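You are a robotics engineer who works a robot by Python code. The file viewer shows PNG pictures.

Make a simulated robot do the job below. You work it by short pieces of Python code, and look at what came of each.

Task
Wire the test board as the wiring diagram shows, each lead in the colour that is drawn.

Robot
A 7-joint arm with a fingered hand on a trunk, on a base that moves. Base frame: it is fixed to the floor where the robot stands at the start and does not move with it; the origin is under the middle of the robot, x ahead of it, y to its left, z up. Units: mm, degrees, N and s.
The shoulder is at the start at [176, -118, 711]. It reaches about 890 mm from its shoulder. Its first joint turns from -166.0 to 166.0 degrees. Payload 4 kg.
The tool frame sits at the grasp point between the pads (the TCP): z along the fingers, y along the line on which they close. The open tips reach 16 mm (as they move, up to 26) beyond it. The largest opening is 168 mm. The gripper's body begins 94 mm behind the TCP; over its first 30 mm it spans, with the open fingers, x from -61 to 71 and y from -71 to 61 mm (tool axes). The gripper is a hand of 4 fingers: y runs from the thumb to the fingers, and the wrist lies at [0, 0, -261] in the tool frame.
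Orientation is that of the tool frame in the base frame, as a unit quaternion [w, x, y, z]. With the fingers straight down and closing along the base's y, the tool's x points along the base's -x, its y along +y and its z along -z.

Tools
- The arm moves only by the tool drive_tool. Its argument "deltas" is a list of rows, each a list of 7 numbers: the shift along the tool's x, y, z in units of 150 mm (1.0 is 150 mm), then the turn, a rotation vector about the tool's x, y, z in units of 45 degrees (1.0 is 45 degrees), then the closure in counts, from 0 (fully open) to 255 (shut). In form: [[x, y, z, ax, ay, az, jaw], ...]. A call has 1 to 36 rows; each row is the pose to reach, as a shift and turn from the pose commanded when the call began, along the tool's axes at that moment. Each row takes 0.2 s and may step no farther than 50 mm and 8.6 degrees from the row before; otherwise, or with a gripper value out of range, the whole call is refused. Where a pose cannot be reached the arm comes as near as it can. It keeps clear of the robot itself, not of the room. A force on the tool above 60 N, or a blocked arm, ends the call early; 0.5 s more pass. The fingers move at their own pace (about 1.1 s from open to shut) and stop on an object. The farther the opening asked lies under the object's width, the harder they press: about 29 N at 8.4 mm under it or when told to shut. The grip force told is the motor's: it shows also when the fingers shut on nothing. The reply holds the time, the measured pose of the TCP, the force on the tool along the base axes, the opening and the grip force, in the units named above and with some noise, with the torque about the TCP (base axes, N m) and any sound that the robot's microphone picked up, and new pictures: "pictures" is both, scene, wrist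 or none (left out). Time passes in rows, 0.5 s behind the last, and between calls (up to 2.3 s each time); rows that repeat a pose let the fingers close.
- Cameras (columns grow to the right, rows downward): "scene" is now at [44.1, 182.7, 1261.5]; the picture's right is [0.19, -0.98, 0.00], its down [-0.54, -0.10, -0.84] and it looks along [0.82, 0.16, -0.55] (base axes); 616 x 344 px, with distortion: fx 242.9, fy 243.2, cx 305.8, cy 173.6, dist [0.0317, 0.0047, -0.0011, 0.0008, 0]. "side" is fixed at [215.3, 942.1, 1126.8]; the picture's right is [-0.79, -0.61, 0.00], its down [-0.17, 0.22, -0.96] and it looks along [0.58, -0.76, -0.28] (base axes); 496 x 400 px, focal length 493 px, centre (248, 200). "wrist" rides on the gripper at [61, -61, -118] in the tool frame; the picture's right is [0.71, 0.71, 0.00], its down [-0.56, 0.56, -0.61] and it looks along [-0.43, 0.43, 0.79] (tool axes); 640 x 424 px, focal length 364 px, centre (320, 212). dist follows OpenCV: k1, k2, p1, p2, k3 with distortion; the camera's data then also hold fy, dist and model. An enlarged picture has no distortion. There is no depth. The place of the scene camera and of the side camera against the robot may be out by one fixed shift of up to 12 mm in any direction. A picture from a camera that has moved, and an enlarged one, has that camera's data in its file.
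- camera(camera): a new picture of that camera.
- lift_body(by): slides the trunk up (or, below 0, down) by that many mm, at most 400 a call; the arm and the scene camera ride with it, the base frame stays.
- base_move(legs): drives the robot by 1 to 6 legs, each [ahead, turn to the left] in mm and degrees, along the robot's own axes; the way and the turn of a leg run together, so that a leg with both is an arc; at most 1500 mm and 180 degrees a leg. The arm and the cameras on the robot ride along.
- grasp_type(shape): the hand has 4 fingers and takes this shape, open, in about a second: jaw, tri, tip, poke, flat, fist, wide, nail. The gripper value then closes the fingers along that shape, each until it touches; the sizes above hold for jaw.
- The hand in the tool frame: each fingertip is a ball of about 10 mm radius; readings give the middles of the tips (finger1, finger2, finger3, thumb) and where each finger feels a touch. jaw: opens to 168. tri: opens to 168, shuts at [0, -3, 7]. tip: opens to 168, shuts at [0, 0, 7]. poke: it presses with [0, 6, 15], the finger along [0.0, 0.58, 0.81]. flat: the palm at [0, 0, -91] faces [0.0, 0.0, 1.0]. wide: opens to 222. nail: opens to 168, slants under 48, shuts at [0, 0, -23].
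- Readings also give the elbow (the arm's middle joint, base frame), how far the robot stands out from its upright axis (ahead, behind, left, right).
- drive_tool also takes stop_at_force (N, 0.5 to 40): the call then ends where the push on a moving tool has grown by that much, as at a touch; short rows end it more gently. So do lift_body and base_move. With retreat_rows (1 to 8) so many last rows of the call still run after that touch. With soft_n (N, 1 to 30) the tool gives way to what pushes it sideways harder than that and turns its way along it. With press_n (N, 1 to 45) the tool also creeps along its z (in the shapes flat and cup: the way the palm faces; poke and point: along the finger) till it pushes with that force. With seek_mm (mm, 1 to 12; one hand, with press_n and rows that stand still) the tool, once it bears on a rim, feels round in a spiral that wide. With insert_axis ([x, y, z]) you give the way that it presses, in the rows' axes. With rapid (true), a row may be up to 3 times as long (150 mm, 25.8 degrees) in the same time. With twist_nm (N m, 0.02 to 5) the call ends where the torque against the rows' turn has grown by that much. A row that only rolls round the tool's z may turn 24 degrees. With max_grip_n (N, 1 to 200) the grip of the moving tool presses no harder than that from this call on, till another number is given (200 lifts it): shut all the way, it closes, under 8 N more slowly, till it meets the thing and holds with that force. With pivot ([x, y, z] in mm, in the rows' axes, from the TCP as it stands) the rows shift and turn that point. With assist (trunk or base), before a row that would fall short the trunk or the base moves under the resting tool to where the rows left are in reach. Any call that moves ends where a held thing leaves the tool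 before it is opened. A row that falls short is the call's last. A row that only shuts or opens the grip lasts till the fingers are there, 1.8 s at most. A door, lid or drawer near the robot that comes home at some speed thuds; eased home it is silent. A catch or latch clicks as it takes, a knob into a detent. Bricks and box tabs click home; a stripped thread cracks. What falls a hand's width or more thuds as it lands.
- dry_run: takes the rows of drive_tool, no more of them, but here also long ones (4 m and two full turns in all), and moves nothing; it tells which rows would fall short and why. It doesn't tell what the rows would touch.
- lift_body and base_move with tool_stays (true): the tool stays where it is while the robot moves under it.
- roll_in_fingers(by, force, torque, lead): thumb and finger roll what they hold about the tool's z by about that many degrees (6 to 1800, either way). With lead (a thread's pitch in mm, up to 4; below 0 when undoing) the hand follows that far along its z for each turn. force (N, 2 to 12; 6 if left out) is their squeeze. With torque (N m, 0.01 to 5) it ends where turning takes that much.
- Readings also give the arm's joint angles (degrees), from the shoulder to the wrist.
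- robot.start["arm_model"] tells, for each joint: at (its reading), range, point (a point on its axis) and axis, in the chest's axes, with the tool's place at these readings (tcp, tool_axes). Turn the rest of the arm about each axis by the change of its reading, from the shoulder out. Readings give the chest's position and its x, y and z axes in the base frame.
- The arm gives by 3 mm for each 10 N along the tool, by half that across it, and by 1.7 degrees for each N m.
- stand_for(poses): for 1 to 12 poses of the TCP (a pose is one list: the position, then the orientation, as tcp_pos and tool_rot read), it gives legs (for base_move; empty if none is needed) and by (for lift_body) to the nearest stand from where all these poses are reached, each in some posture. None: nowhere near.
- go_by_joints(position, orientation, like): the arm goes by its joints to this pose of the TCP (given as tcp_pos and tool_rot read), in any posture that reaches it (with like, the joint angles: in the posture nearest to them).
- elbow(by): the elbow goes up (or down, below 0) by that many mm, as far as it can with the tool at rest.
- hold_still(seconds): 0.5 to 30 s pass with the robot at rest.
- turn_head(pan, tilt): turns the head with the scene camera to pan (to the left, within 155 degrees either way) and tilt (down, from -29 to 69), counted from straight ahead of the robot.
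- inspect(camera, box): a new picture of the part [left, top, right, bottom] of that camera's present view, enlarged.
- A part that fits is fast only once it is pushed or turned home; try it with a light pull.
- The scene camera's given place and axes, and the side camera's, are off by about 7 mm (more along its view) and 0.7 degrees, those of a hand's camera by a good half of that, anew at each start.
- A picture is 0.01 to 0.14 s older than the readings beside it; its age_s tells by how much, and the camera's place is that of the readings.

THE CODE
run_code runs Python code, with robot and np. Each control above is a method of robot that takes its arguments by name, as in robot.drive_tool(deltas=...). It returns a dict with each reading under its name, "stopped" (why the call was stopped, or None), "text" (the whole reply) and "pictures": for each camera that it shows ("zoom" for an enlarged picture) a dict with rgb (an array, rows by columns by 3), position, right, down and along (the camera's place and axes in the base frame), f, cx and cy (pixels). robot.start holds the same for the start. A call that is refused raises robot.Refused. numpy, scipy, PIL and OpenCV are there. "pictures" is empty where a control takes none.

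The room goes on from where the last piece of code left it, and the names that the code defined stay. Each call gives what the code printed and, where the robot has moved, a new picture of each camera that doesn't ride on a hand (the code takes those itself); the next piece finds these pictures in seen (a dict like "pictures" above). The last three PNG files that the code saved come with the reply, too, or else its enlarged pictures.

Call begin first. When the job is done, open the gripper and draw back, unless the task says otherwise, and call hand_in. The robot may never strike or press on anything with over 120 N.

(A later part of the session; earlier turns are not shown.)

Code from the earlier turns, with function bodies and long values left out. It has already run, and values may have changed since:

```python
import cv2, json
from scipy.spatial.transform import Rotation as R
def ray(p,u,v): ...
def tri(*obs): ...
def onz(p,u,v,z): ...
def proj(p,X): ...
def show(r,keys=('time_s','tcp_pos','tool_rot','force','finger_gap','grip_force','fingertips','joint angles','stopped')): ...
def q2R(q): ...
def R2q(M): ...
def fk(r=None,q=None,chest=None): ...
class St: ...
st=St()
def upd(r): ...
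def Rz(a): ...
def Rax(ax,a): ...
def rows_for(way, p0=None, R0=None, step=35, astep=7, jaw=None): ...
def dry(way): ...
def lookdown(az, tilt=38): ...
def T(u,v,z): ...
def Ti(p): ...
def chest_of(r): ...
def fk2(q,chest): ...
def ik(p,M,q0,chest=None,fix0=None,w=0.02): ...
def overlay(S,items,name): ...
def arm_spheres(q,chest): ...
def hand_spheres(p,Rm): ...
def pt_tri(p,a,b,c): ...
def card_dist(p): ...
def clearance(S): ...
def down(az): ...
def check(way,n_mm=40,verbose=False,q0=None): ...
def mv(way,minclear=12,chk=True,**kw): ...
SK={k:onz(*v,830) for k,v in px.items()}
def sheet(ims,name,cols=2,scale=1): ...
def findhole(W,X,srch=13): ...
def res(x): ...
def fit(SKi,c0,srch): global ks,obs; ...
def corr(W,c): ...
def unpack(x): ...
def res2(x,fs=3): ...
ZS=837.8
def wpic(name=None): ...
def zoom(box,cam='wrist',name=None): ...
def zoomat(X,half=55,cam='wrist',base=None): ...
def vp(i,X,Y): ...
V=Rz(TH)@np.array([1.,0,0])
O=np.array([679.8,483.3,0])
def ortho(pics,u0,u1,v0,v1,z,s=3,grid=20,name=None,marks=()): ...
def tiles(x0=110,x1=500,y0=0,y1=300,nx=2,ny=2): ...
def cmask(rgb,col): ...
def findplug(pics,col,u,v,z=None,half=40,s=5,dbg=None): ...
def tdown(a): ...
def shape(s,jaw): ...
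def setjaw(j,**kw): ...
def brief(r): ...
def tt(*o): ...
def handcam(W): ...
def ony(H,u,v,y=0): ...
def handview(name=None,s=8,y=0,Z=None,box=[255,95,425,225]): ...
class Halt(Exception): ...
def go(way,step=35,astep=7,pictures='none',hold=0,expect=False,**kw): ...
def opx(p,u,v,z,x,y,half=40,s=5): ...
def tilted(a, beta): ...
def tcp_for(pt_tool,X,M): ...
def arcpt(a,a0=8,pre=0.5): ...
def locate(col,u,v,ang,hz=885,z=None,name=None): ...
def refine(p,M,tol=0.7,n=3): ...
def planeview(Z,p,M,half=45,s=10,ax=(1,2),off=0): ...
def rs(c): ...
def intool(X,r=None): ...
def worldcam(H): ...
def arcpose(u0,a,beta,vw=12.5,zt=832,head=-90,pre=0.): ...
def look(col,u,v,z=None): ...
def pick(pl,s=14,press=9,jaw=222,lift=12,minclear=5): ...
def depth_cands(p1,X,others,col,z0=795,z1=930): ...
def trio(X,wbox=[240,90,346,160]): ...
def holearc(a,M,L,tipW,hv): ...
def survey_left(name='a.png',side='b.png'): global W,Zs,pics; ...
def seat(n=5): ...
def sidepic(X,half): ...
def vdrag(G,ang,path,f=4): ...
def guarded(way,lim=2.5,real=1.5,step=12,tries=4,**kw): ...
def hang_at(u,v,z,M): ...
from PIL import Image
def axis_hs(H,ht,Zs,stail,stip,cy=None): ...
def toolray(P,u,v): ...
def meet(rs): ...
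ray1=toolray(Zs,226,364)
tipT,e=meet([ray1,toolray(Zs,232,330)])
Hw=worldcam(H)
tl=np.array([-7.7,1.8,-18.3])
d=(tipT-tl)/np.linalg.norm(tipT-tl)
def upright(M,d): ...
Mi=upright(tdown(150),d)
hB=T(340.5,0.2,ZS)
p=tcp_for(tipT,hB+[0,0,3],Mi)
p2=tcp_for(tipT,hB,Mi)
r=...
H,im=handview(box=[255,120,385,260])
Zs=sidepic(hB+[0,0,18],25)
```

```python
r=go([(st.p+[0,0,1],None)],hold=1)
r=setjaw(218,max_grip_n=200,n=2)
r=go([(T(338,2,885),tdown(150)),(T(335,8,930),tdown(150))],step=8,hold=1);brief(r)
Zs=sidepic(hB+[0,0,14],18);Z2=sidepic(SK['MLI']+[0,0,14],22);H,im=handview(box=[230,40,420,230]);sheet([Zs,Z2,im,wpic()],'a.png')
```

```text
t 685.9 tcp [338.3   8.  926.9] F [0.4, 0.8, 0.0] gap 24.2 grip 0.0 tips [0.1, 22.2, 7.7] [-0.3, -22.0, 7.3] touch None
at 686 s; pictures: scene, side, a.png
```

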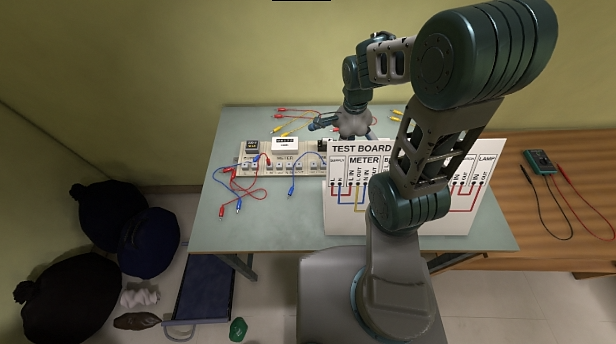

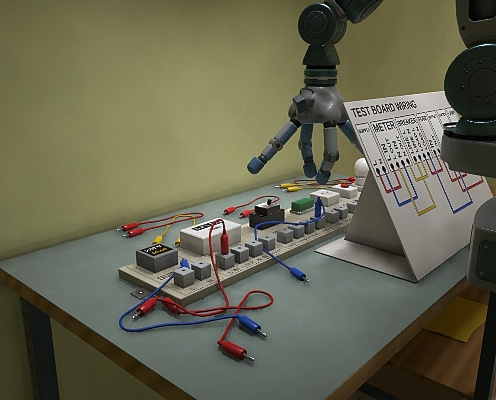

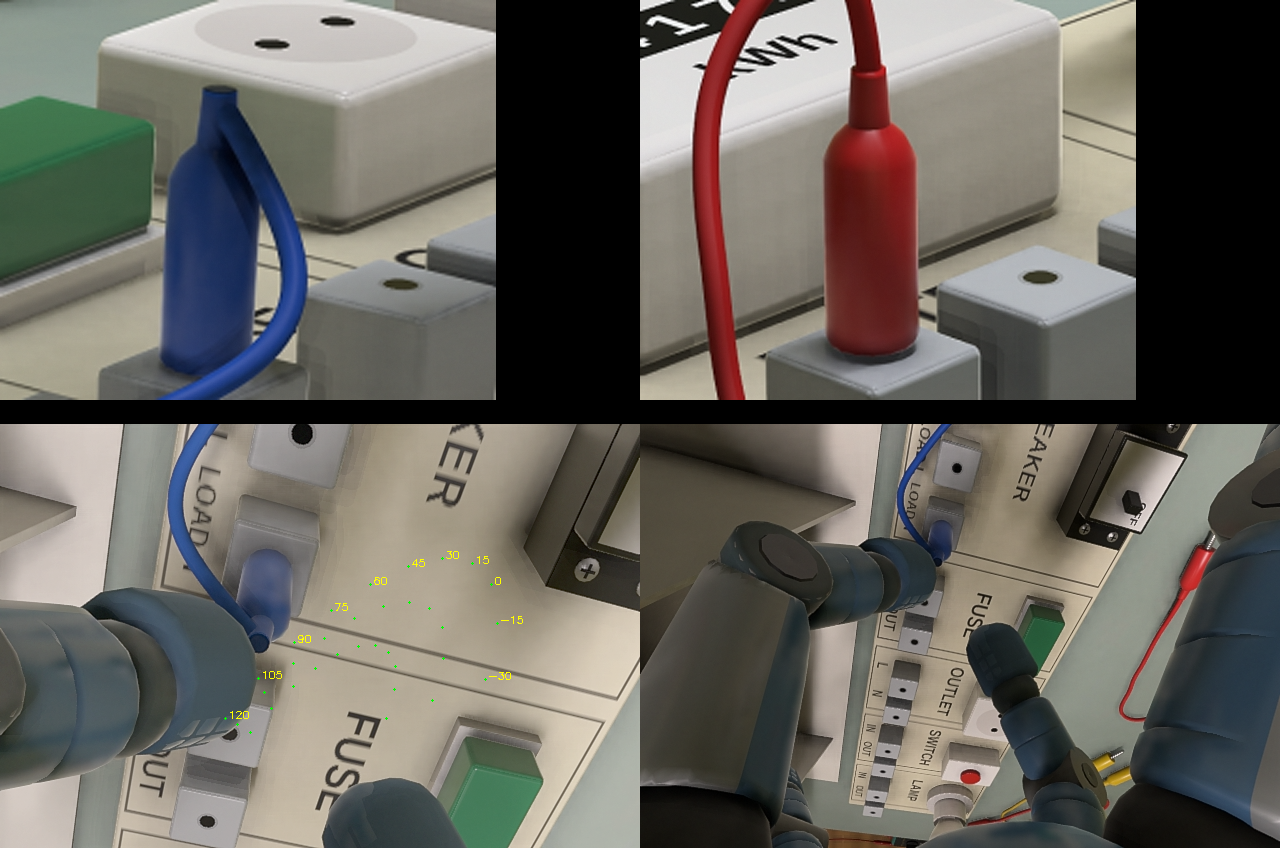

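```python
def topz(Zp,px,X):
    o,d=ray(Zp,*px);t=((X-o)[:2]@d[:2])/(d[:2]@d[:2]);return (o+d*t)[2]
print('tops',topz(Zs,(220,89),hB),topz(Z2,(229,69),SK['MLI']))
def goto(p,M,tol=0.6,n=3,**kw):
    go([(p,M)],hold=1,**kw);return refine(p,M,tol,n)
def home(h,head,F=20,above=19):
    M=tdown(head);p=tcp_for([0,0.5,6],h+[0,0,above],M)
    if st.p[2]>p[2]+30: mv([(p+[0,0,45],M,218)],step=20,minclear=5);guarded([(p,M,218)],step=8,minclear=5)
    goto(p,M)
    setjaw(255,max_grip_n=6,n=4);setjaw(255,max_grip_n=28,n=3);seat(1);z0=st.p[2]
    r=go([(st.p-[0,0,12],M)],step=0.8,stop_at_force=F,expect=True);brief(r);print('went',z0-st.p[2])
    go([(st.p+[0,0,1.5],M)],hold=1);setjaw(218,max_grip_n=200,n=2);go([(p+[0,0,60],M)],step=10)
home(T(340.3,0.3,ZS),150)
Zs=sidepic(hB+[0,0,18],20);H,im=handview(box=[230,40,420,230]);sheet([Zs,im],'a.png')
```

```text
tops 877.5284528782615 878.2135099802834
clearance now (16, 'palm-card')
contact [2.  1.  6.5] tips [-0.2 -0.1  6.5] rel [ 2.2  1.2 -0. ] grip 28.0 F [-3.32, -1.58, -0.31]
t 698.6 tcp [343.1  -2.1 860.6] F [-4.8, -2.6, 4.1] gap 6.7 grip 27.9 tips [-0.2, 11.9, 5.4] [0.2, -10.5, 5.1] touch [None, [1.7, 6.1, 6.1], None, [2.3, -4.4, 4.7]] 
went 1.8999999999999773
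at 703 s; pictures: scene, side, a.png
```

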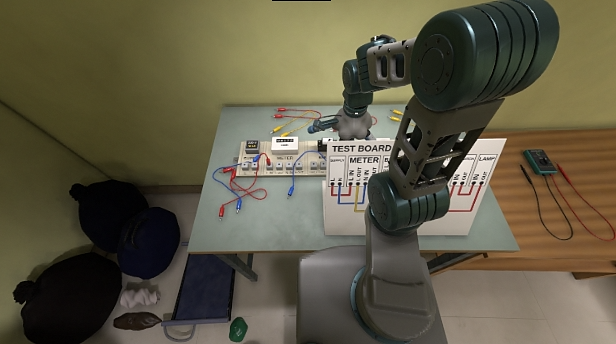

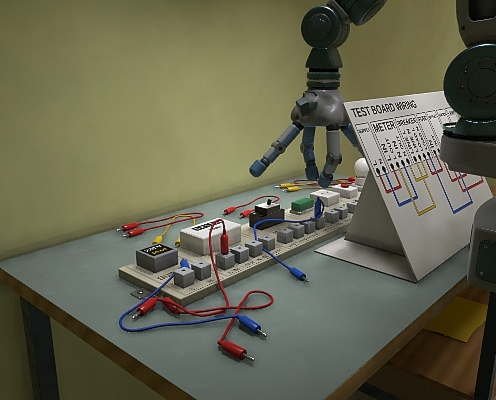

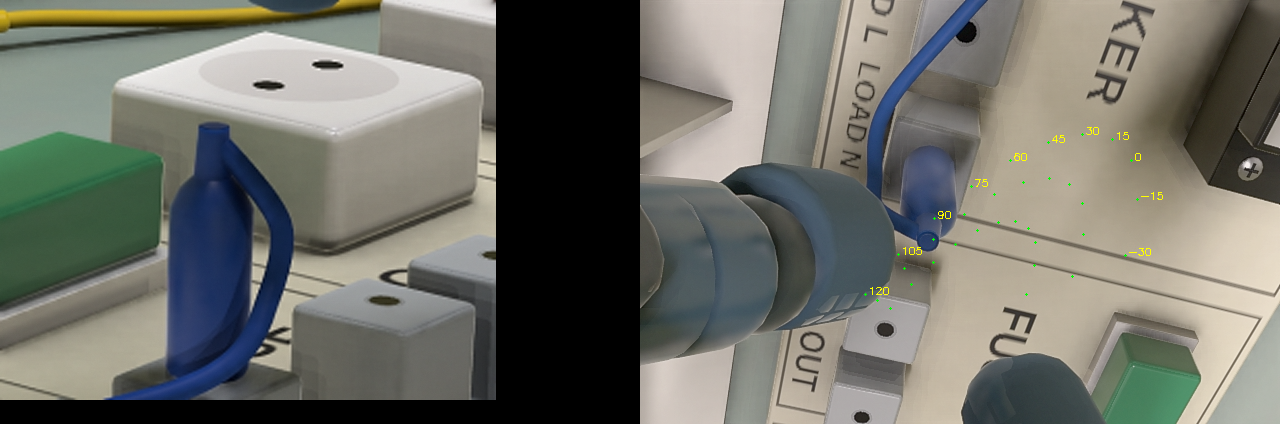

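```python
print('top',topz(Zs,(213,125),hB))
w=[(T(300,40,960),tdown(150),150),(T(170,20,960),tdown(180),150),(T(150,-80,930),tdown(200),150)]
print(check(w));r=mv(w,hold=2)
pics=tiles(y1=280);W=pics[0];ortho(pics,60,280,-170,50,806,s=3.6,name='a.png');Image.fromarray(W['rgb']).save('b.png')
```

```text
top 877.56818559453
{'clear': (35, 'pinch-card'), 'err': np.float64(0.0), 'lim': 14, 'q': [-10.0, -40.0, 0.0, 133.0, 0.0, 46.0, 30.0]}
at 705 s; pictures: scene, side, a.png, b.png
```

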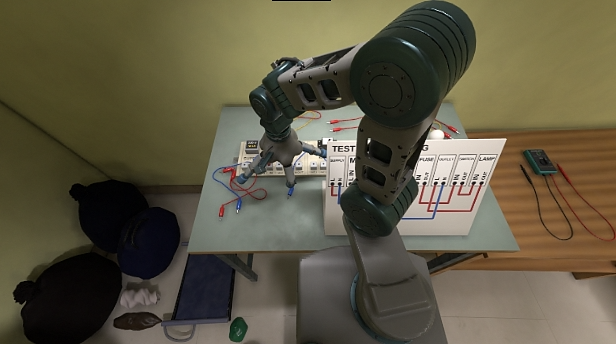

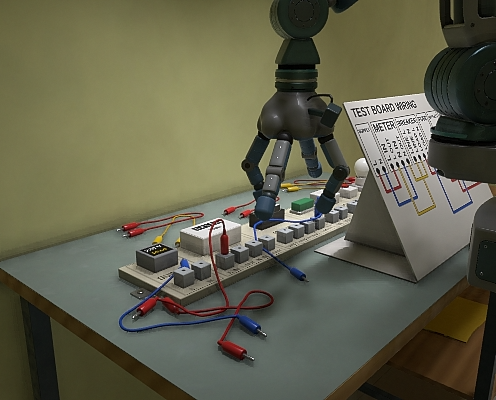

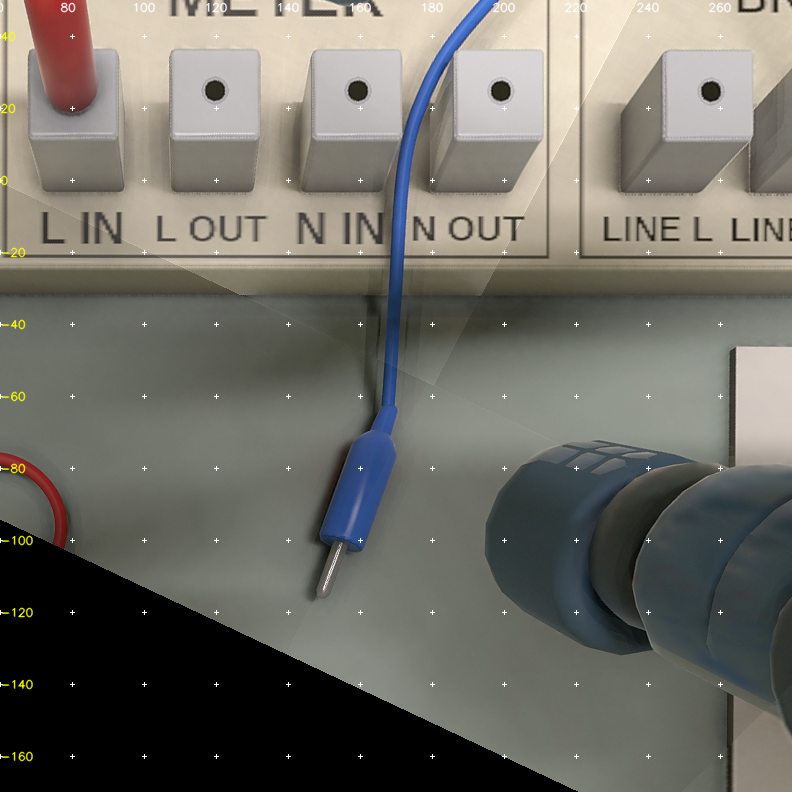

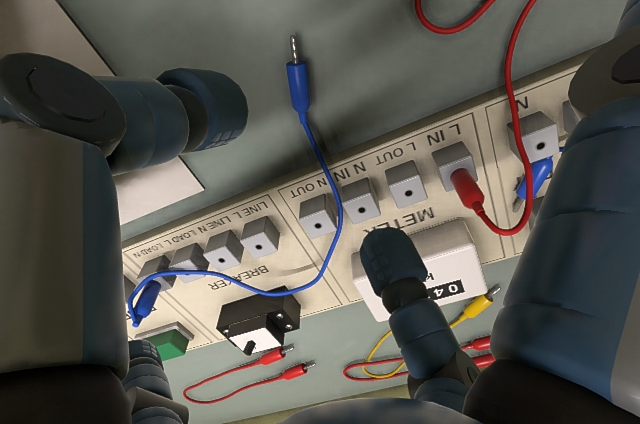

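```python
pl=locate('b',160,-85,250,hz=890)
W2=pl['W'];Zw=zoomat(T(167,-60,808),50,base=W2);Zs=sidepic(T(165,-60,812),30)
sheet([Zw,Zs],'a.png')
for v in(-62,-55,-48,-40,-30): 
    print(v,depth_cands(W,T(168.3,v,806),[Zs],'b',800,850))
print(st.r['fingertips'])
```

```text
F [ 154.6 -101.1] ang -110.4 w 12.4
-62 [[168.5, -61.7, 805.2]]
-55 [[167.9, -55.7, 807.8]]
-48 [[167.3, -49.9, 810.2]]
-40 [[166.6, -43.3, 813.0]]
-30 [[165.8, -35.4, 816.5]]
[[123.4, 0.3, -12.7], [0.1, 44.0, 7.6], [-123.0, 0.8, -13.4], [1.5, -43.9, 7.1]]
at 708 s; pictures: scene, side, a.png
```

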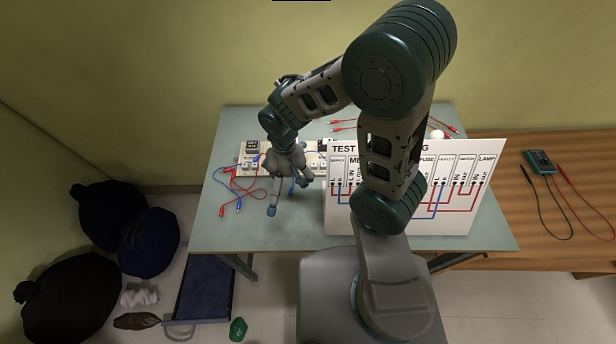

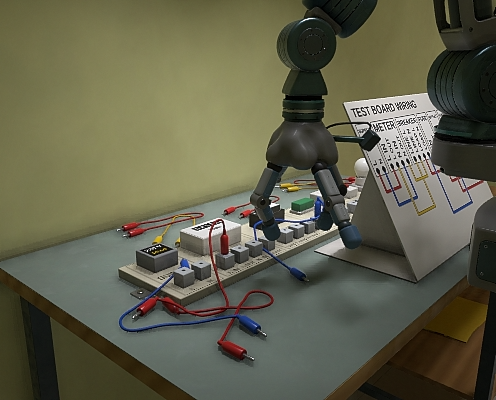

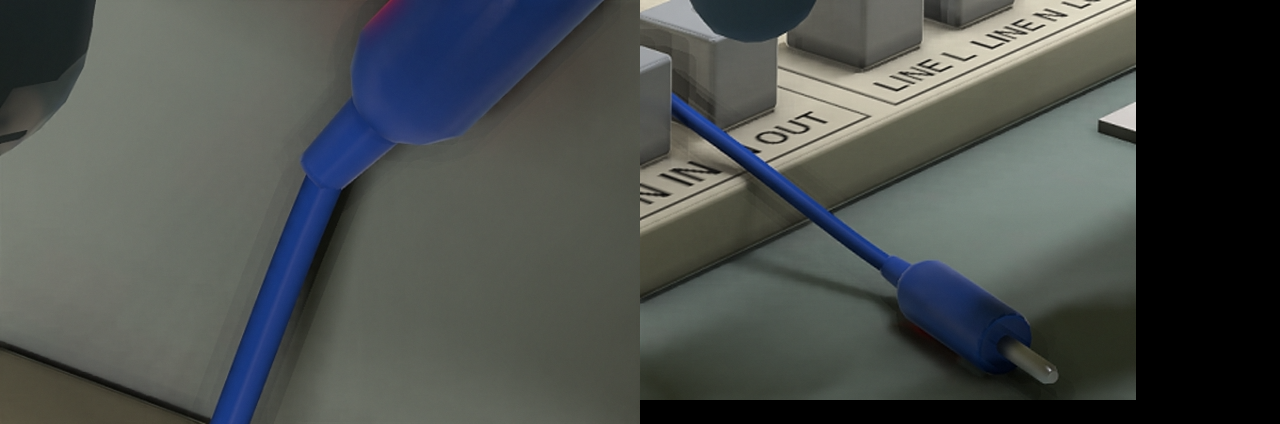

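```python
G=np.array([167.7,-53.]);M=tdown(250)
r=mv([(T(*G,860),M,228)],hold=1,max_grip_n=200,minclear=5)
r=guarded([(T(*G,828),M,228)],step=6,minclear=5);refine(T(*G,828),M,0.9,2)
r=go([(T(*G,810),M)],step=3,stop_at_force=2.5,expect=True);brief(r)
r=setjaw(228,press_n=5,n=4);brief(r)
r=setjaw(255,press_n=5,max_grip_n=5,n=7);brief(r);print(r['fingertips'])
r=go([(st.p+[0,0,22],None)],step=5,hold=1);brief(r);print(r['fingertips'])
H,im=handview(box=[230,90,420,260]);Zs=sidepic(T(165,-60,825),35);sheet([im,Zs],'a.png')
```

```text
t 713.4 tcp [166.7 -53.  816.9] F [0.4, 0.0, 0.5] gap 18.2 grip 0.0 tips [-0.5, 18.1, 6.5] [0.4, -18.3, 7.2] touch [None, None, None, [1.9, -18.9, 18.3]] 
t 714.7 tcp [166.7 -53.  816.7] F [-0.13, -0.25, 4.64] gap 18.3 grip 0.0 tips [-0.1, 18.1, 7.1] [0.4, -18.3, 7.2] touch [None, [2.3, 18.8, 18.2], None, [1.6, -19.4, 18.8]] 
t 716.6 tcp [168.6 -52.1 820.1] F [-0.18, -1.09, 6.56] gap 0.1 grip 4.4 tips [-0.2, 11.4, 7.5] [0.1, -8.4, 8.2] touch [None, [5.3, 11.7, 20.3], [-113.3, -0.1, 4.6], [2.5, -9.6, 20.3]] 
[[108.4, 0.1, -0.7], [-0.2, 11.4, 7.5], [-113.2, 0.6, -3.9], [0.1, -8.4, 8.2]]
t 718.1 tcp [168.3 -52.5 841.4] F [0.6, -0.5, -0.6] gap 0.1 grip 5.0 tips [-0.4, 11.0, 8.2] [0.1, -8.4, 8.2] touch None 
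[[105.4, 0.0, 2.3], [-0.4, 11.0, 8.2], [-103.5, 0.0, 2.0], [0.1, -8.4, 8.2]]
at 718 s; pictures: scene, side, a.png
```

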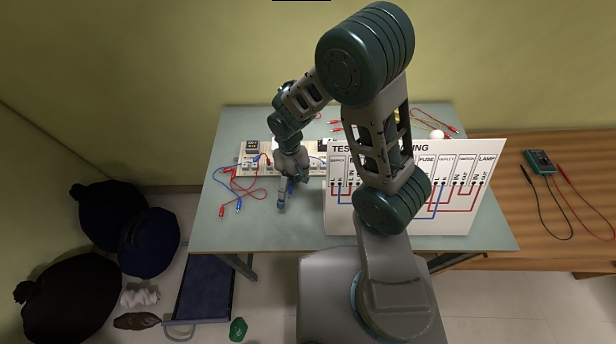

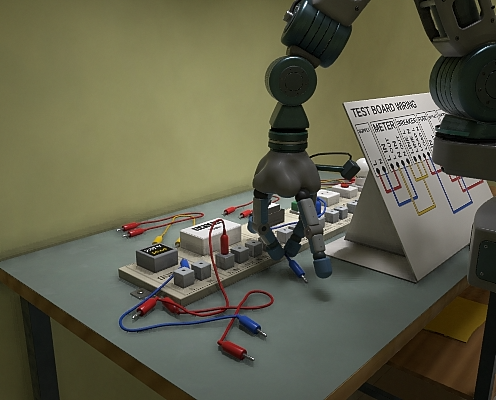

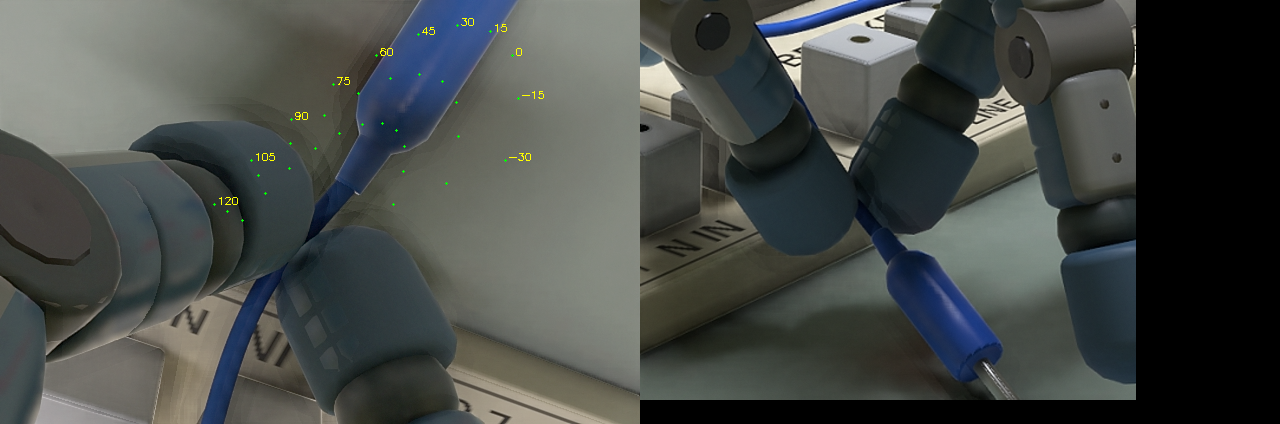

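```python
r=mv([(T(168,-55,870),M),(T(172,-48,905),M)],step=6,hold=2,minclear=5);brief(r)
H,im=handview(box=[230,90,420,260]);Zs=sidepic(st.p-[0,0,35],35);sheet([im,Zs],'a.png')
```

```text
t 720.8 tcp [170.9 -47.9 903.3] F [-0.27, -0.2, -0.24] gap 0.1 grip 5.0 tips [-0.4, 11.0, 8.2] [0.1, -8.4, 8.2] touch None
at 721 s; pictures: scene, side, a.png
```

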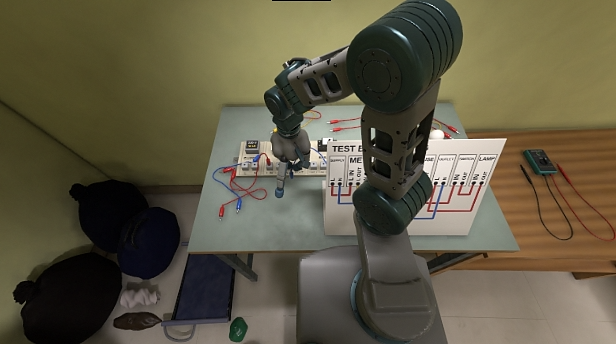

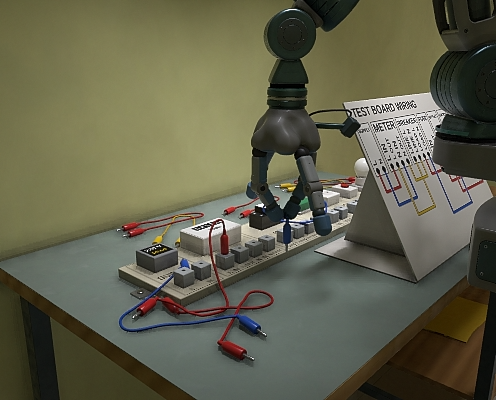

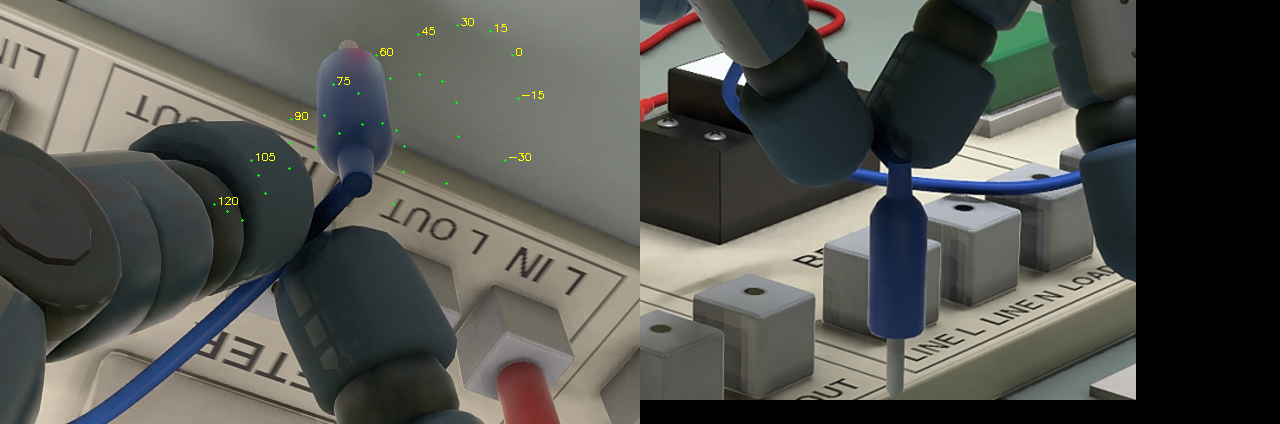

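```python
Hw=worldcam(H)
X,e=tri((Hw,358,182),(Zs,259,163));print('tail',intool(X),e)
X2,e=tri((Hw,348,44),(Zs,255,397));print('tip',intool(X2),e,np.linalg.norm(X2-X))
for px in [(335,203),(320,222),(310,236),(275,268),(250,288),(200,330)]: print(px,ony(H,*px,1.3))
H2,im2=handview(box=[290,170,360,240]);Z2=sidepic(st.p-[0,0,8],14);sheet([im2,Z2],'a.png');print(st.r.get('touch'),st.r['text'][:900])
```

```text
tail [14.   1.9 14. ] [0.2, 0.2]
tip [14.8  1.6 69.5] [0.2, 0.2] 55.464149060386404
(335, 203) [ 9.5  1.3 12.5]
(320, 222) [ 6.1  1.3 10.7]
(310, 236) [3.8 1.3 9.1]
(275, 268) [-4.3  1.3  8.3]
(250, 288) [-10.3   1.3   8.6]
(200, 330) [-23.    1.3   8.6]
None time_s: 720.8
tcp_pos: [617.2, 317.2, 903.3]
tool_rot: [0.002, 0.218, 0.976, 0.0]
force: [-0.5, 0.7, -0.2]
mean force: [-0.27, -0.2, -0.24]
wrist_torque: [-0.01, 0.01, 0.01]
finger_gap: 0.1
grip_force: 5.0
shape: tip
fingertips: [[105.4, 0.0, 2.3], [-0.4, 11.0, 8.2], [-102.0, 0.3, 2.4], [0.1, -8.4, 8.2]]
joint angles: [-2.4, -43.5, 8.2, 130.1, 0.2, 41.5, -24.3]
elbow: [452.5, 172.7, 1354.8]
joints allow a turn about the tool's z of: [220.0, -150.0]
trunk travel left (down, up): [-584.0, 6.0]
robot x, y, heading: [173.5, 142.2, -5.3]
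stands out: [540.0, 256.0, 275.0, 267.0]
chest position: [170.1, 141.3, 1100.1]
chest axes: [[0.9958, -0.0912, -0.0001], [0.0912, 0.9958, -0.0002], [0.0001, 0.0002, 1.0]]
head pan, tilt: [0.0, 58.1]
at 721 s; pictures: a.png
```

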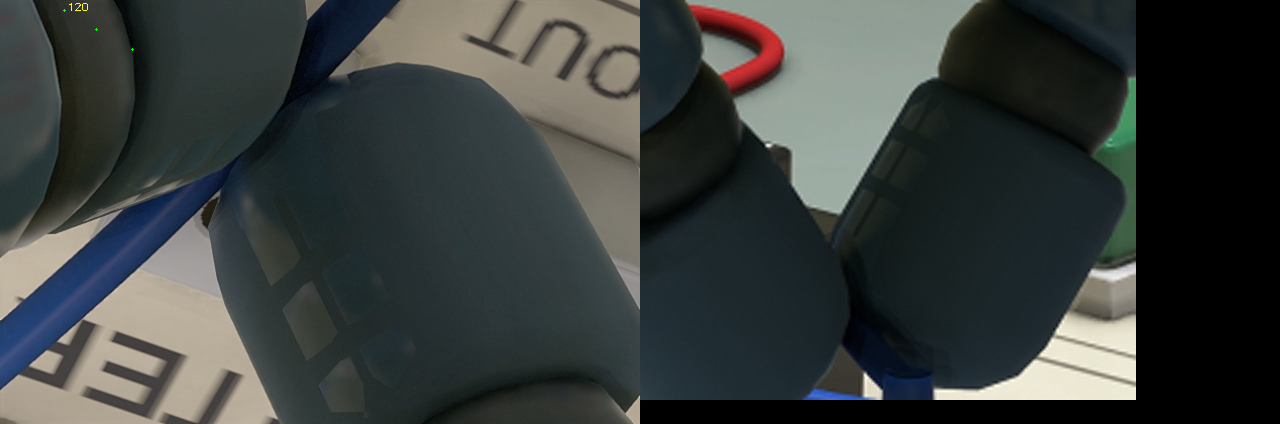

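```python
r=setjaw(255,max_grip_n=15,n=3);brief(r)
tipT=np.array([14.5,1.7,69.5]);hO=T(509.6,0,ZS);M=tdown(130);p=tcp_for(tipT,hO+[0,0,25],M)
w=[(T(190,20,950),tdown(225)),(T(280,45,990),tdown(165)),(T(420,45,990),tdown(135)),(T(510,20,965),M),(p,M)]
print([check(w[:k]) for k in range(1,6)])
r=mv(w[:2],step=18,astep=6);r=mv(w[2:],step=15,astep=6,hold=3);brief(r)
H,im=handview(box=[250,60,420,200]);Zs=sidepic(hO+[0,0,45],32);sheet([im,Zs,wpic(),sidepic(T(400,0,860),80)],'a.png')
```

```text
t 721.9 tcp [170.9 -48.1 903.2] F [-0.17, -0.04, -0.26] gap 0.1 grip 15.4 tips [-0.1, 10.2, 7.2] [-0.3, -8.1, 7.4] touch None 
[{'clear': (42, 'pinch-card'), 'err': np.float64(0.0), 'lim': 21, 'q': [-2.0, -33.0, 10.0, 117.0, -0.0, 53.0, -10.0]}, {'clear': (40, 'pinch-card'), 'err': np.float64(0.0), 'lim': 21, 'q': [-0.0, -19.0, 3.0, 117.0, -0.0, 61.0, 34.0]}, {'clear': (34, 'outer-card'), 'err': np.float64(0.0), 'lim': 21, 'q': [10.0, -10.0, -0.0, 120.0, -0.0, 60.0, 44.0]}, {'clear': (15, 'outer-fin'), 'err': np.float64(0.0), 'lim': 21, 'q': [20.0, -7.0, -0.0, 125.0, -0.0, 55.0, 37.0]}, {'clear': (-1, 'outer-fin'), 'err': np.float64(0.0), 'lim': 12, 'q': [22.0, -7.0, -2.0, 135.0, -0.0, 47.0, 35.0]}]
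Traceback (most recent call last):
  File "code139", line 6, in <module>
    r=mv(w[:2],step=18,astep=6);r=mv(w[2:],step=15,astep=6,hold=3);brief(r)
                                  ~~^^^^^^^^^^^^^^^^^^^^^^^^^^^^^^
  File "code18", line 18, in mv
    if c['clear'][0]<minclear or c['err']>3: raise RuntimeError(str(c))
                                             ^^^^^^^^^^^^^^^^^^^^^^^^^^
RuntimeError: {'clear': (-1, 'outer-fin'), 'err': np.float64(0.0), 'lim': 12, 'q': [21.0, -6.0, -2.0, 135.0, -0.0, 47.0, 34.0]}
at 726 s; pictures: scene, side
```

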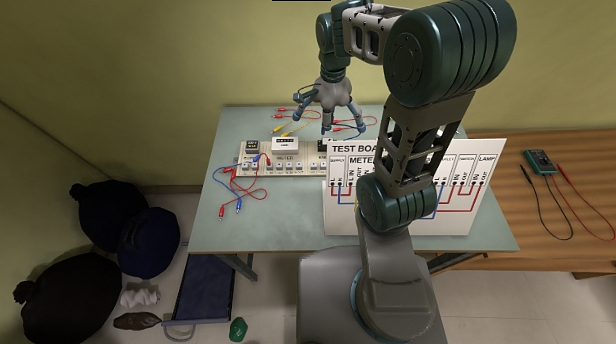

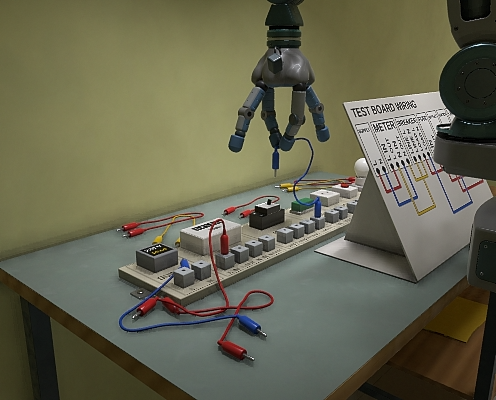

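```python
def clr(p,M):
    return clearance(hand_spheres(p,M))
for h in range(90,200,10):
    M=tdown(h);p=tcp_for(tipT,hO,M);print(h,[clr(p+[0,0,dz],M) for dz in(25,0,-25)])
```

```text
90 [(-14, 'outer-card'), (-2, 'outer-card'), (10, 'palm-card')]
100 [(-13, 'outer-card'), (-1, 'outer-card'), (10, 'palm-card')]
110 [(-9, 'outer-card'), (3, 'palm-card'), (10, 'palm-card')]
120 [(-3, 'outer-card'), (4, 'palm-card'), (11, 'palm-card')]
130 [(-1, 'outer-fin'), (-1, 'outer-fin'), (-1, 'outer-fin')]
140 [(-7, 'outer-fin'), (-11, 'outer-fin'), (-12, 'outer-fin')]
150 [(8, 'palm-card'), (8, 'palm-card'), (7, 'outer-fin')]
160 [(-3, 'cam-card'), (7, 'cam-card'), (17, 'palm-card')]
170 [(-16, 'cam-card'), (-4, 'cam-card'), (8, 'cam-card')]
180 [(-18, 'cam-card'), (-14, 'cam-card'), (-2, 'cam-card')]
190 [(-11, 'cam-card'), (-22, 'cam-card'), (-9, 'cam-card')]
at 726 s; pictures: none, as the robot has not moved
```

```python
def lean(M,a):
    # wrist leans toward +v by a degrees
    return R.from_rotvec(np.cross([0,0,1.],V)*np.radians(a)).as_matrix()@M
tailT=np.array([14.3,1.8,14.]);LP=55.5
def hangp(X,M): return X+[0,0,LP]-M@tailT
for h in (110,120,150,160,170,180):
    M=lean(tdown(h),13);p=hangp(hO,M);print(h,[clr(p+[0,0,dz],M) for dz in(25,0,-25)])
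M=lean(tdown(160),13);p=hangp(hO+[0,0,20],M)
w=[(T(330,50,990),tdown(140)),(T(480,45,985),lean(tdown(130),5)),(T(530,35,965),lean(tdown(150),10)),(p,M)]
print([check(w[:k]) for k in range(1,5)])
```

```text
110 [(-10, 'outer-card'), (-1, 'outer-card'), (11, 'outer-card')]
120 [(-4, 'outer-card'), (8, 'outer-card'), (19, 'outer-fin')]
150 [(22, 'outer-fin'), (19, 'outer-fin'), (15, 'outer-fin')]
160 [(32, 'cam-card'), (34, 'cam-card'), (37, 'outer-fin')]
170 [(20, 'cam-card'), (21, 'cam-card'), (32, 'cam-card')]
180 [(10, 'cam-card'), (10, 'cam-card'), (22, 'cam-card')]
[{'clear': (45, 'outer-card'), 'err': np.float64(0.0), 'lim': 28, 'q': [1.0, -12.0, 1.0, 119.0, -0.0, 60.0, 51.0]}, {'clear': (34, 'outer-card'), 'err': np.float64(0.0), 'lim': 28, 'q': [15.0, -6.0, 6.0, 114.0, 2.0, 65.0, 40.0]}, {'clear': (34, 'outer-card'), 'err': np.float64(0.0), 'lim': 28, 'q': [23.0, -11.0, 13.0, 110.0, 5.0, 67.0, 13.0]}, {'clear': (31, 'cam-card'), 'err': np.float64(0.0), 'lim': 28, 'q': [25.0, -14.0, 13.0, 119.0, 5.0, 61.0, 5.0]}]
at 726 s; pictures: none, as the robot has not moved
```

```python
r=mv(w,step=15,astep=6,hold=4);brief(r)
H,im=handview(box=[250,40,440,200]);Zs=sidepic(hO+[0,0,40],30);sheet([im,Zs,wpic(),sidepic(T(400,0,860),80)],'a.png')
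```

```text
t 731.4 tcp [522.4  -3.3 928.1] F [-0.15, 0.04, -0.09] gap 0.1 grip 14.6 tips [-0.1, 10.2, 7.2] [-0.3, -8.1, 7.4] touch None
at 731 s; pictures: scene, side, a.png
```

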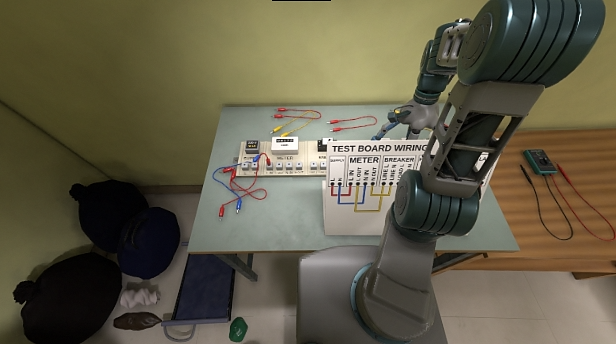

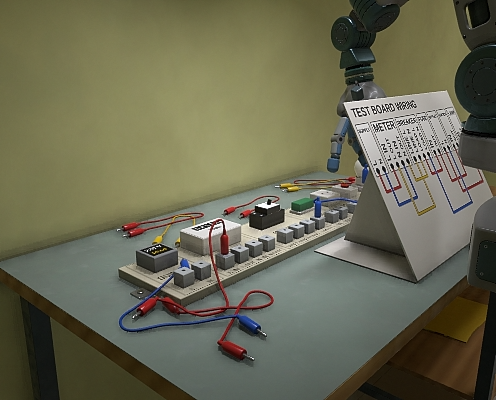

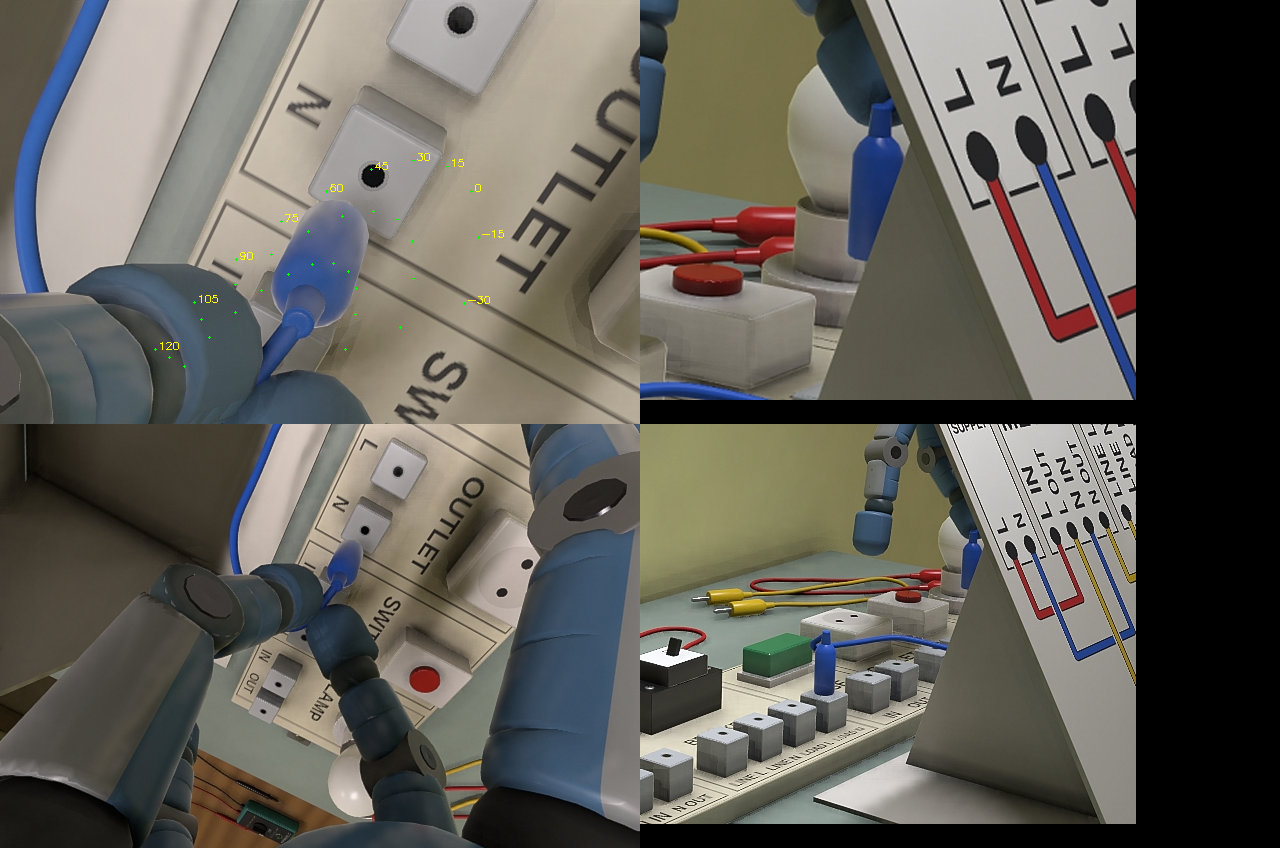

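```python
from scipy.optimize import least_squares,minimize
# profile from the tail top: (distance along axis, radius)
PROF=[(0,2.5),(8,3.0),(8.5,3.6),(10,5.0),(12,5.9),(14,6.2),(39.0,6.2),(39.7,5.7)]
def rings(tail,d,prof):
    a=np.cross(d,[1,0.3,0.1]);a/=np.linalg.norm(a);b=np.cross(d,a);t=np.linspace(0,2*np.pi,32,endpoint=False)
    return [tail+d*s+r*(np.outer(np.cos(t),a)+np.outer(np.sin(t),b)) for s,r in prof]
def projn(P,X):
    d=X-P['position'];a=d@P['along'];return np.c_[P['cx']+P['f']*(d@P['right'])/a,P['cy']+P['f']*(d@P['down'])/a]
def drawplug(im,P,tail,d,col=(0,255,0)):
    im=im.copy()
    for pr in (PROF[:2],PROF[2:],[(39.7,2),(54.5,2),(55.5,1)]):
        pts=np.vstack([projn(P,x) for x in rings(tail,d,pr)]);hull=cv2.convexHull((pts*8-4).astype(np.int32));cv2.polylines(im,[hull],True,col,1,cv2.LINE_AA,3)
    return im
Hw=worldcam(H);X,e=tri((Hw,298,324),(Zs,241,105));print(intool(X),e,Ti(X));print(ony(H,298,324,1.5))
print('hole',Ti(onz(Hw,373,175,ZS)),Ti(onz(Hw,460,19,ZS)))
sheet([drawplug(im,Hw,X,np.array([0,0,-1.])),drawplug(Zs['rgb'],Zs,X,np.array([0,0,-1.]))],'a.png')
```

```text
[12.9 -0.6 13.1] [1.1, 1.1] [510.   -2.5 914.4]
[12.6  1.5 16.2]
hole [507.1   0.9 837.8] [472.7   0.7 837.8]
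at 731 s; pictures: a.png
```

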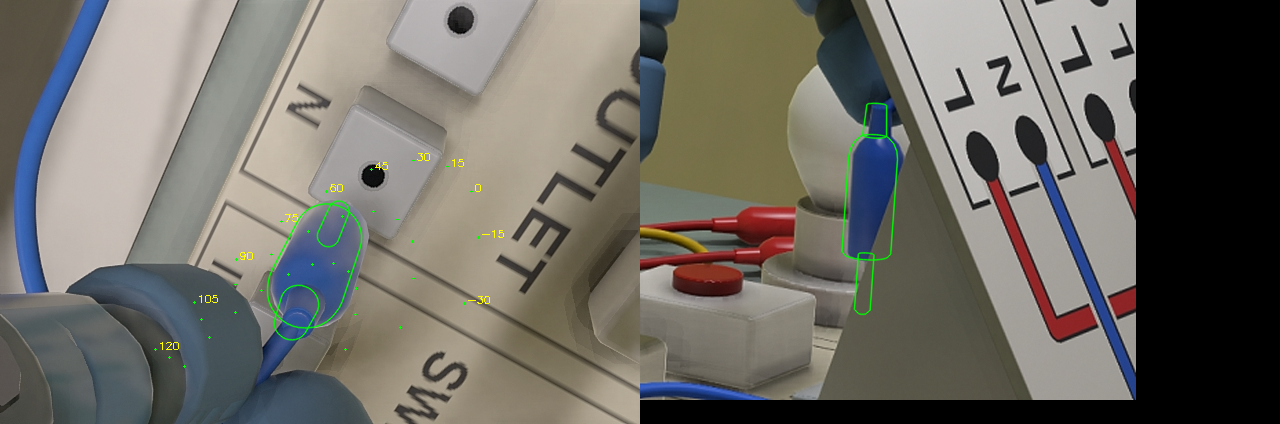

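```python
def chroma(rgb,col):
    f=rgb.astype(np.float32);r,g,b=f[...,0],f[...,1],f[...,2];s=r+g+b+30
    c={'b':(b-r)/s,'r':(r-g)/s,'y':((r+g)/2-b)/s}[col];return cv2.GaussianBlur(c,(0,0),0.8)
def outline(P,tail,d,n=70):
    rs=rings(tail,d,PROF[2:]);pts=np.vstack([projn(P,x) for x in rs]);sv=np.repeat([p[0] for p in PROF[2:]],32)
    idx=cv2.convexHull(pts.astype(np.float32),returnPoints=False)[:,0];h=pts[idx];s=sv[idx];h=np.vstack([h,h[:1]]);s=np.r_[s,s[0]]
    L=np.r_[0,np.cumsum(np.linalg.norm(np.diff(h,axis=0),axis=1))];t=np.linspace(0,L[-1],n,endpoint=False)
    q=np.c_[np.interp(t,L,h[:,0]),np.interp(t,L,h[:,1])];sq=np.interp(t,L,s)
    tg=np.roll(q,-1,0)-np.roll(q,1,0);nr=np.c_[tg[:,1],-tg[:,0]];nr/=np.linalg.norm(nr,axis=1)[:,None]
    nr*=np.sign(((q-q.mean(0))*nr).sum(1))[:,None];return q,nr,sq,pts
def fitplug(P,col,tail0,d0=np.array([0,0,-1.]),sig_d=2.,ycon=None,sig_y=1.0,sig_t=8.,ranges=(26,14,7,4,3),ret_pts=False):
    C=chroma(P['rgb'],col);a=np.cross(d0,[1,0.3,0.1]);a/=np.linalg.norm(a);b=np.cross(d0,a);x=np.zeros(5)
    def pose(x):
        d=d0+np.radians(x[3])*a+np.radians(x[4])*b;return tail0+x[:3],d/np.linalg.norm(d)
    pxmm=P['f']/((tail0-P['position'])@P['along'])
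    for rg in ranges:
        q,nr,sq,_=outline(P,*pose(x));ts=np.arange(-rg,rg+.1,0.5)*max(1,pxmm/7)
        S=q[:,None]+nr[:,None]*ts[None,:,None]-0.5
        v=cv2.remap(C,S[...,0].astype(np.float32),S[...,1].astype(np.float32),cv2.INTER_LINEAR,borderMode=cv2.BORDER_REPLICATE)
        g=-(v[:,4:]-v[:,:-4]);j=g.argmax(1);gm=g.max(1);ok=(gm>0.02)&(sq>9.5)
        E=(q+nr*ts[2:-2][j][:,None])[ok];N=nr[ok]
        def f(x):
            t,d=pose(x);pts=np.vstack([projn(P,y) for y in rings(t,d,PROF[2:])]);res=((pts@N.T).max(0)-(E*N).sum(1))/pxmm/0.5
            res=np.sign(res)*np.sqrt(2*(np.sqrt(1+res**2)-1))
            pr=[x[3]/sig_d,x[4]/sig_d,*(x[:3]/sig_t)]
            if ycon is not None: pr.append((intool(t)[1]-ycon)/sig_y*2)
            return np.r_[res,pr]
        s=least_squares(f,x,diff_step=None,x_scale=1.0,method='lm');x=s.x
    t,d=pose(x);rms=np.median(np.abs(s.fun[:ok.sum()]))*0.5
    return t,d,dict(n=int(ok.sum()),med=round(float(rms),2),E=E)
t,d,inf=fitplug(Hw,'b',st.p+st.R@tailT,ycon=1.3);print(intool(t),Ti(t),Ti(O+d).round(3).tolist(),inf['n'],inf['med'],'tip',Ti(t+d*LP))
t2,d2,inf2=fitplug(Hw,'b',st.p+st.R@tailT);print(intool(t2),Ti(t2+d2*LP),inf2['med'])
o=drawplug(im,Hw,t,d)
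for e_ in inf['E']: cv2.circle(o,(int(e_[0]),int(e_[1])),1,(255,0,0),-1)
Image.fromarray(o[150:400,200:480]).resize((840,750),Image.LANCZOS).save('a.png')
```

```text
[12.1  0.9 15.9] [511.3  -2.1 911.5] [-0.032, 0.026, -0.999] 61 0.18 tip [509.5  -0.7 856. ]
[15.4 -1.8  9. ] [507.7  -2.1 863. ] 0.08
at 731 s; pictures: a.png
```

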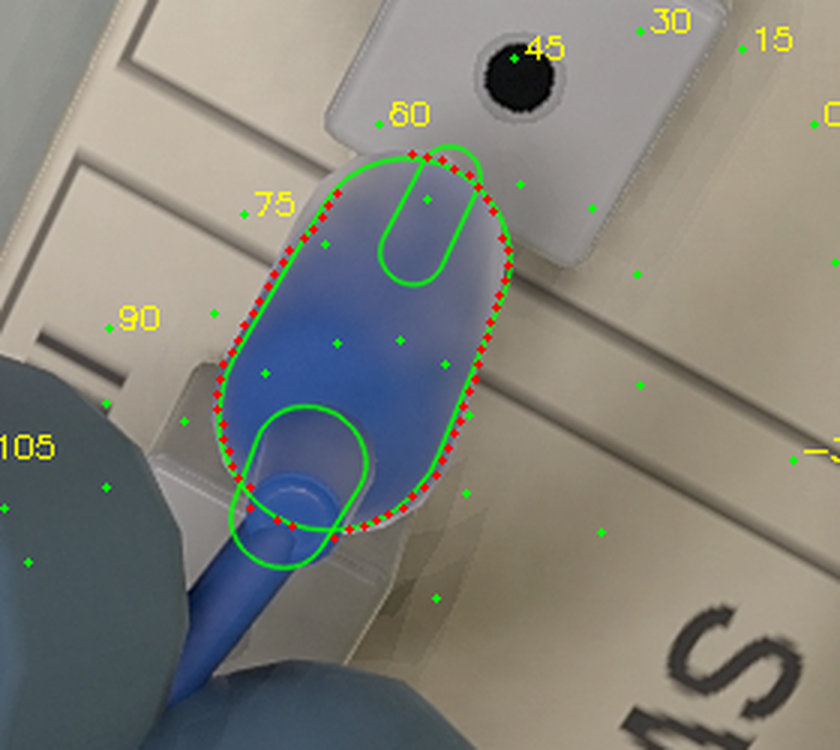

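```python
PROF=[(0,2.5),(8,3.0),(8.5,3.6),(10,5.1),(12,6.1),(14,6.5),(39.0,6.5),(39.7,6.0)]
BOX=[250,40,440,200]
def meas(col,t0=None,**kw):
    Z=zoom(BOX);H=handcam(Z);Hw=worldcam(H);im=np.clip((Z['rgb']/255.)**0.7*255,0,255).astype(np.uint8)
    t,d,inf=fitplug(Hw,col,st.p+st.R@tailT if t0 is None else t0,**kw)
    print('tail(tool)',intool(t),'dir',Ti(O+d)[:2].round(3).tolist(),'tip',Ti(t+d*LP),inf['n'],inf['med'])
    return t,d,Hw,im
hO=T(507.1,0.9,ZS)
t,d,Hw,im=meas('b',ycon=1.3);tailT=intool(t)
goto(st.p+(hO+[0,0,4]-(t+d*LP)),M,step=5);upd(robot.hold_still(seconds=1))
t,d,Hw,im=meas('b',ycon=1.3);o1=drawplug(im,Hw,t,d);c=proj(Hw,hO);cv2.circle(o1,(int(c[0]),int(c[1])),2,(255,0,0),-1)
e=hO-(t+d*LP);e[2]=0;p=st.p+e;goto(p,M);brief(st.r)
r=go([(p-[0,0,12],M)],step=1.2,hold=2);brief(r)
t,d,Hw,im=meas('b',ycon=1.3,sig_d=6);o2=drawplug(im,Hw,t,d);c=proj(Hw,hO);cv2.circle(o2,(int(c[0]),int(c[1])),2,(255,0,0),-1)
sheet([o1,o2,sidepic(hO+[0,0,30],25)],'a.png')
```

```text
tail(tool) [12.8  1.2 15.7] dir [-0.014, -0.004] tip [510.   -1.8 856.1] 62 0.06
tail(tool) [12.5  1.3 16. ] dir [-0.02, 0.007] tip [507.4   0.7 841.8] 55 0.08
t 736.0 tcp [519.8  -1.4 914. ] F [-1.0, -0.1, 0.2] gap 0.1 grip 15.0 tips [-0.1, 10.2, 7.2] [-0.3, -8.1, 7.4] touch None 
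t 738.4 tcp [518.6  -0.6 901.3] F [0.16, 0.0, 0.21] gap 0.1 grip 14.8 tips [-0.1, 10.2, 7.2] [-0.3, -8.1, 7.4] touch None 
tail(tool) [12.3  1.3 15.6] dir [0.015, -0.0] tip [508.3   1.2 829.5] 63 0.08
at 738 s; pictures: scene, side, a.png
```

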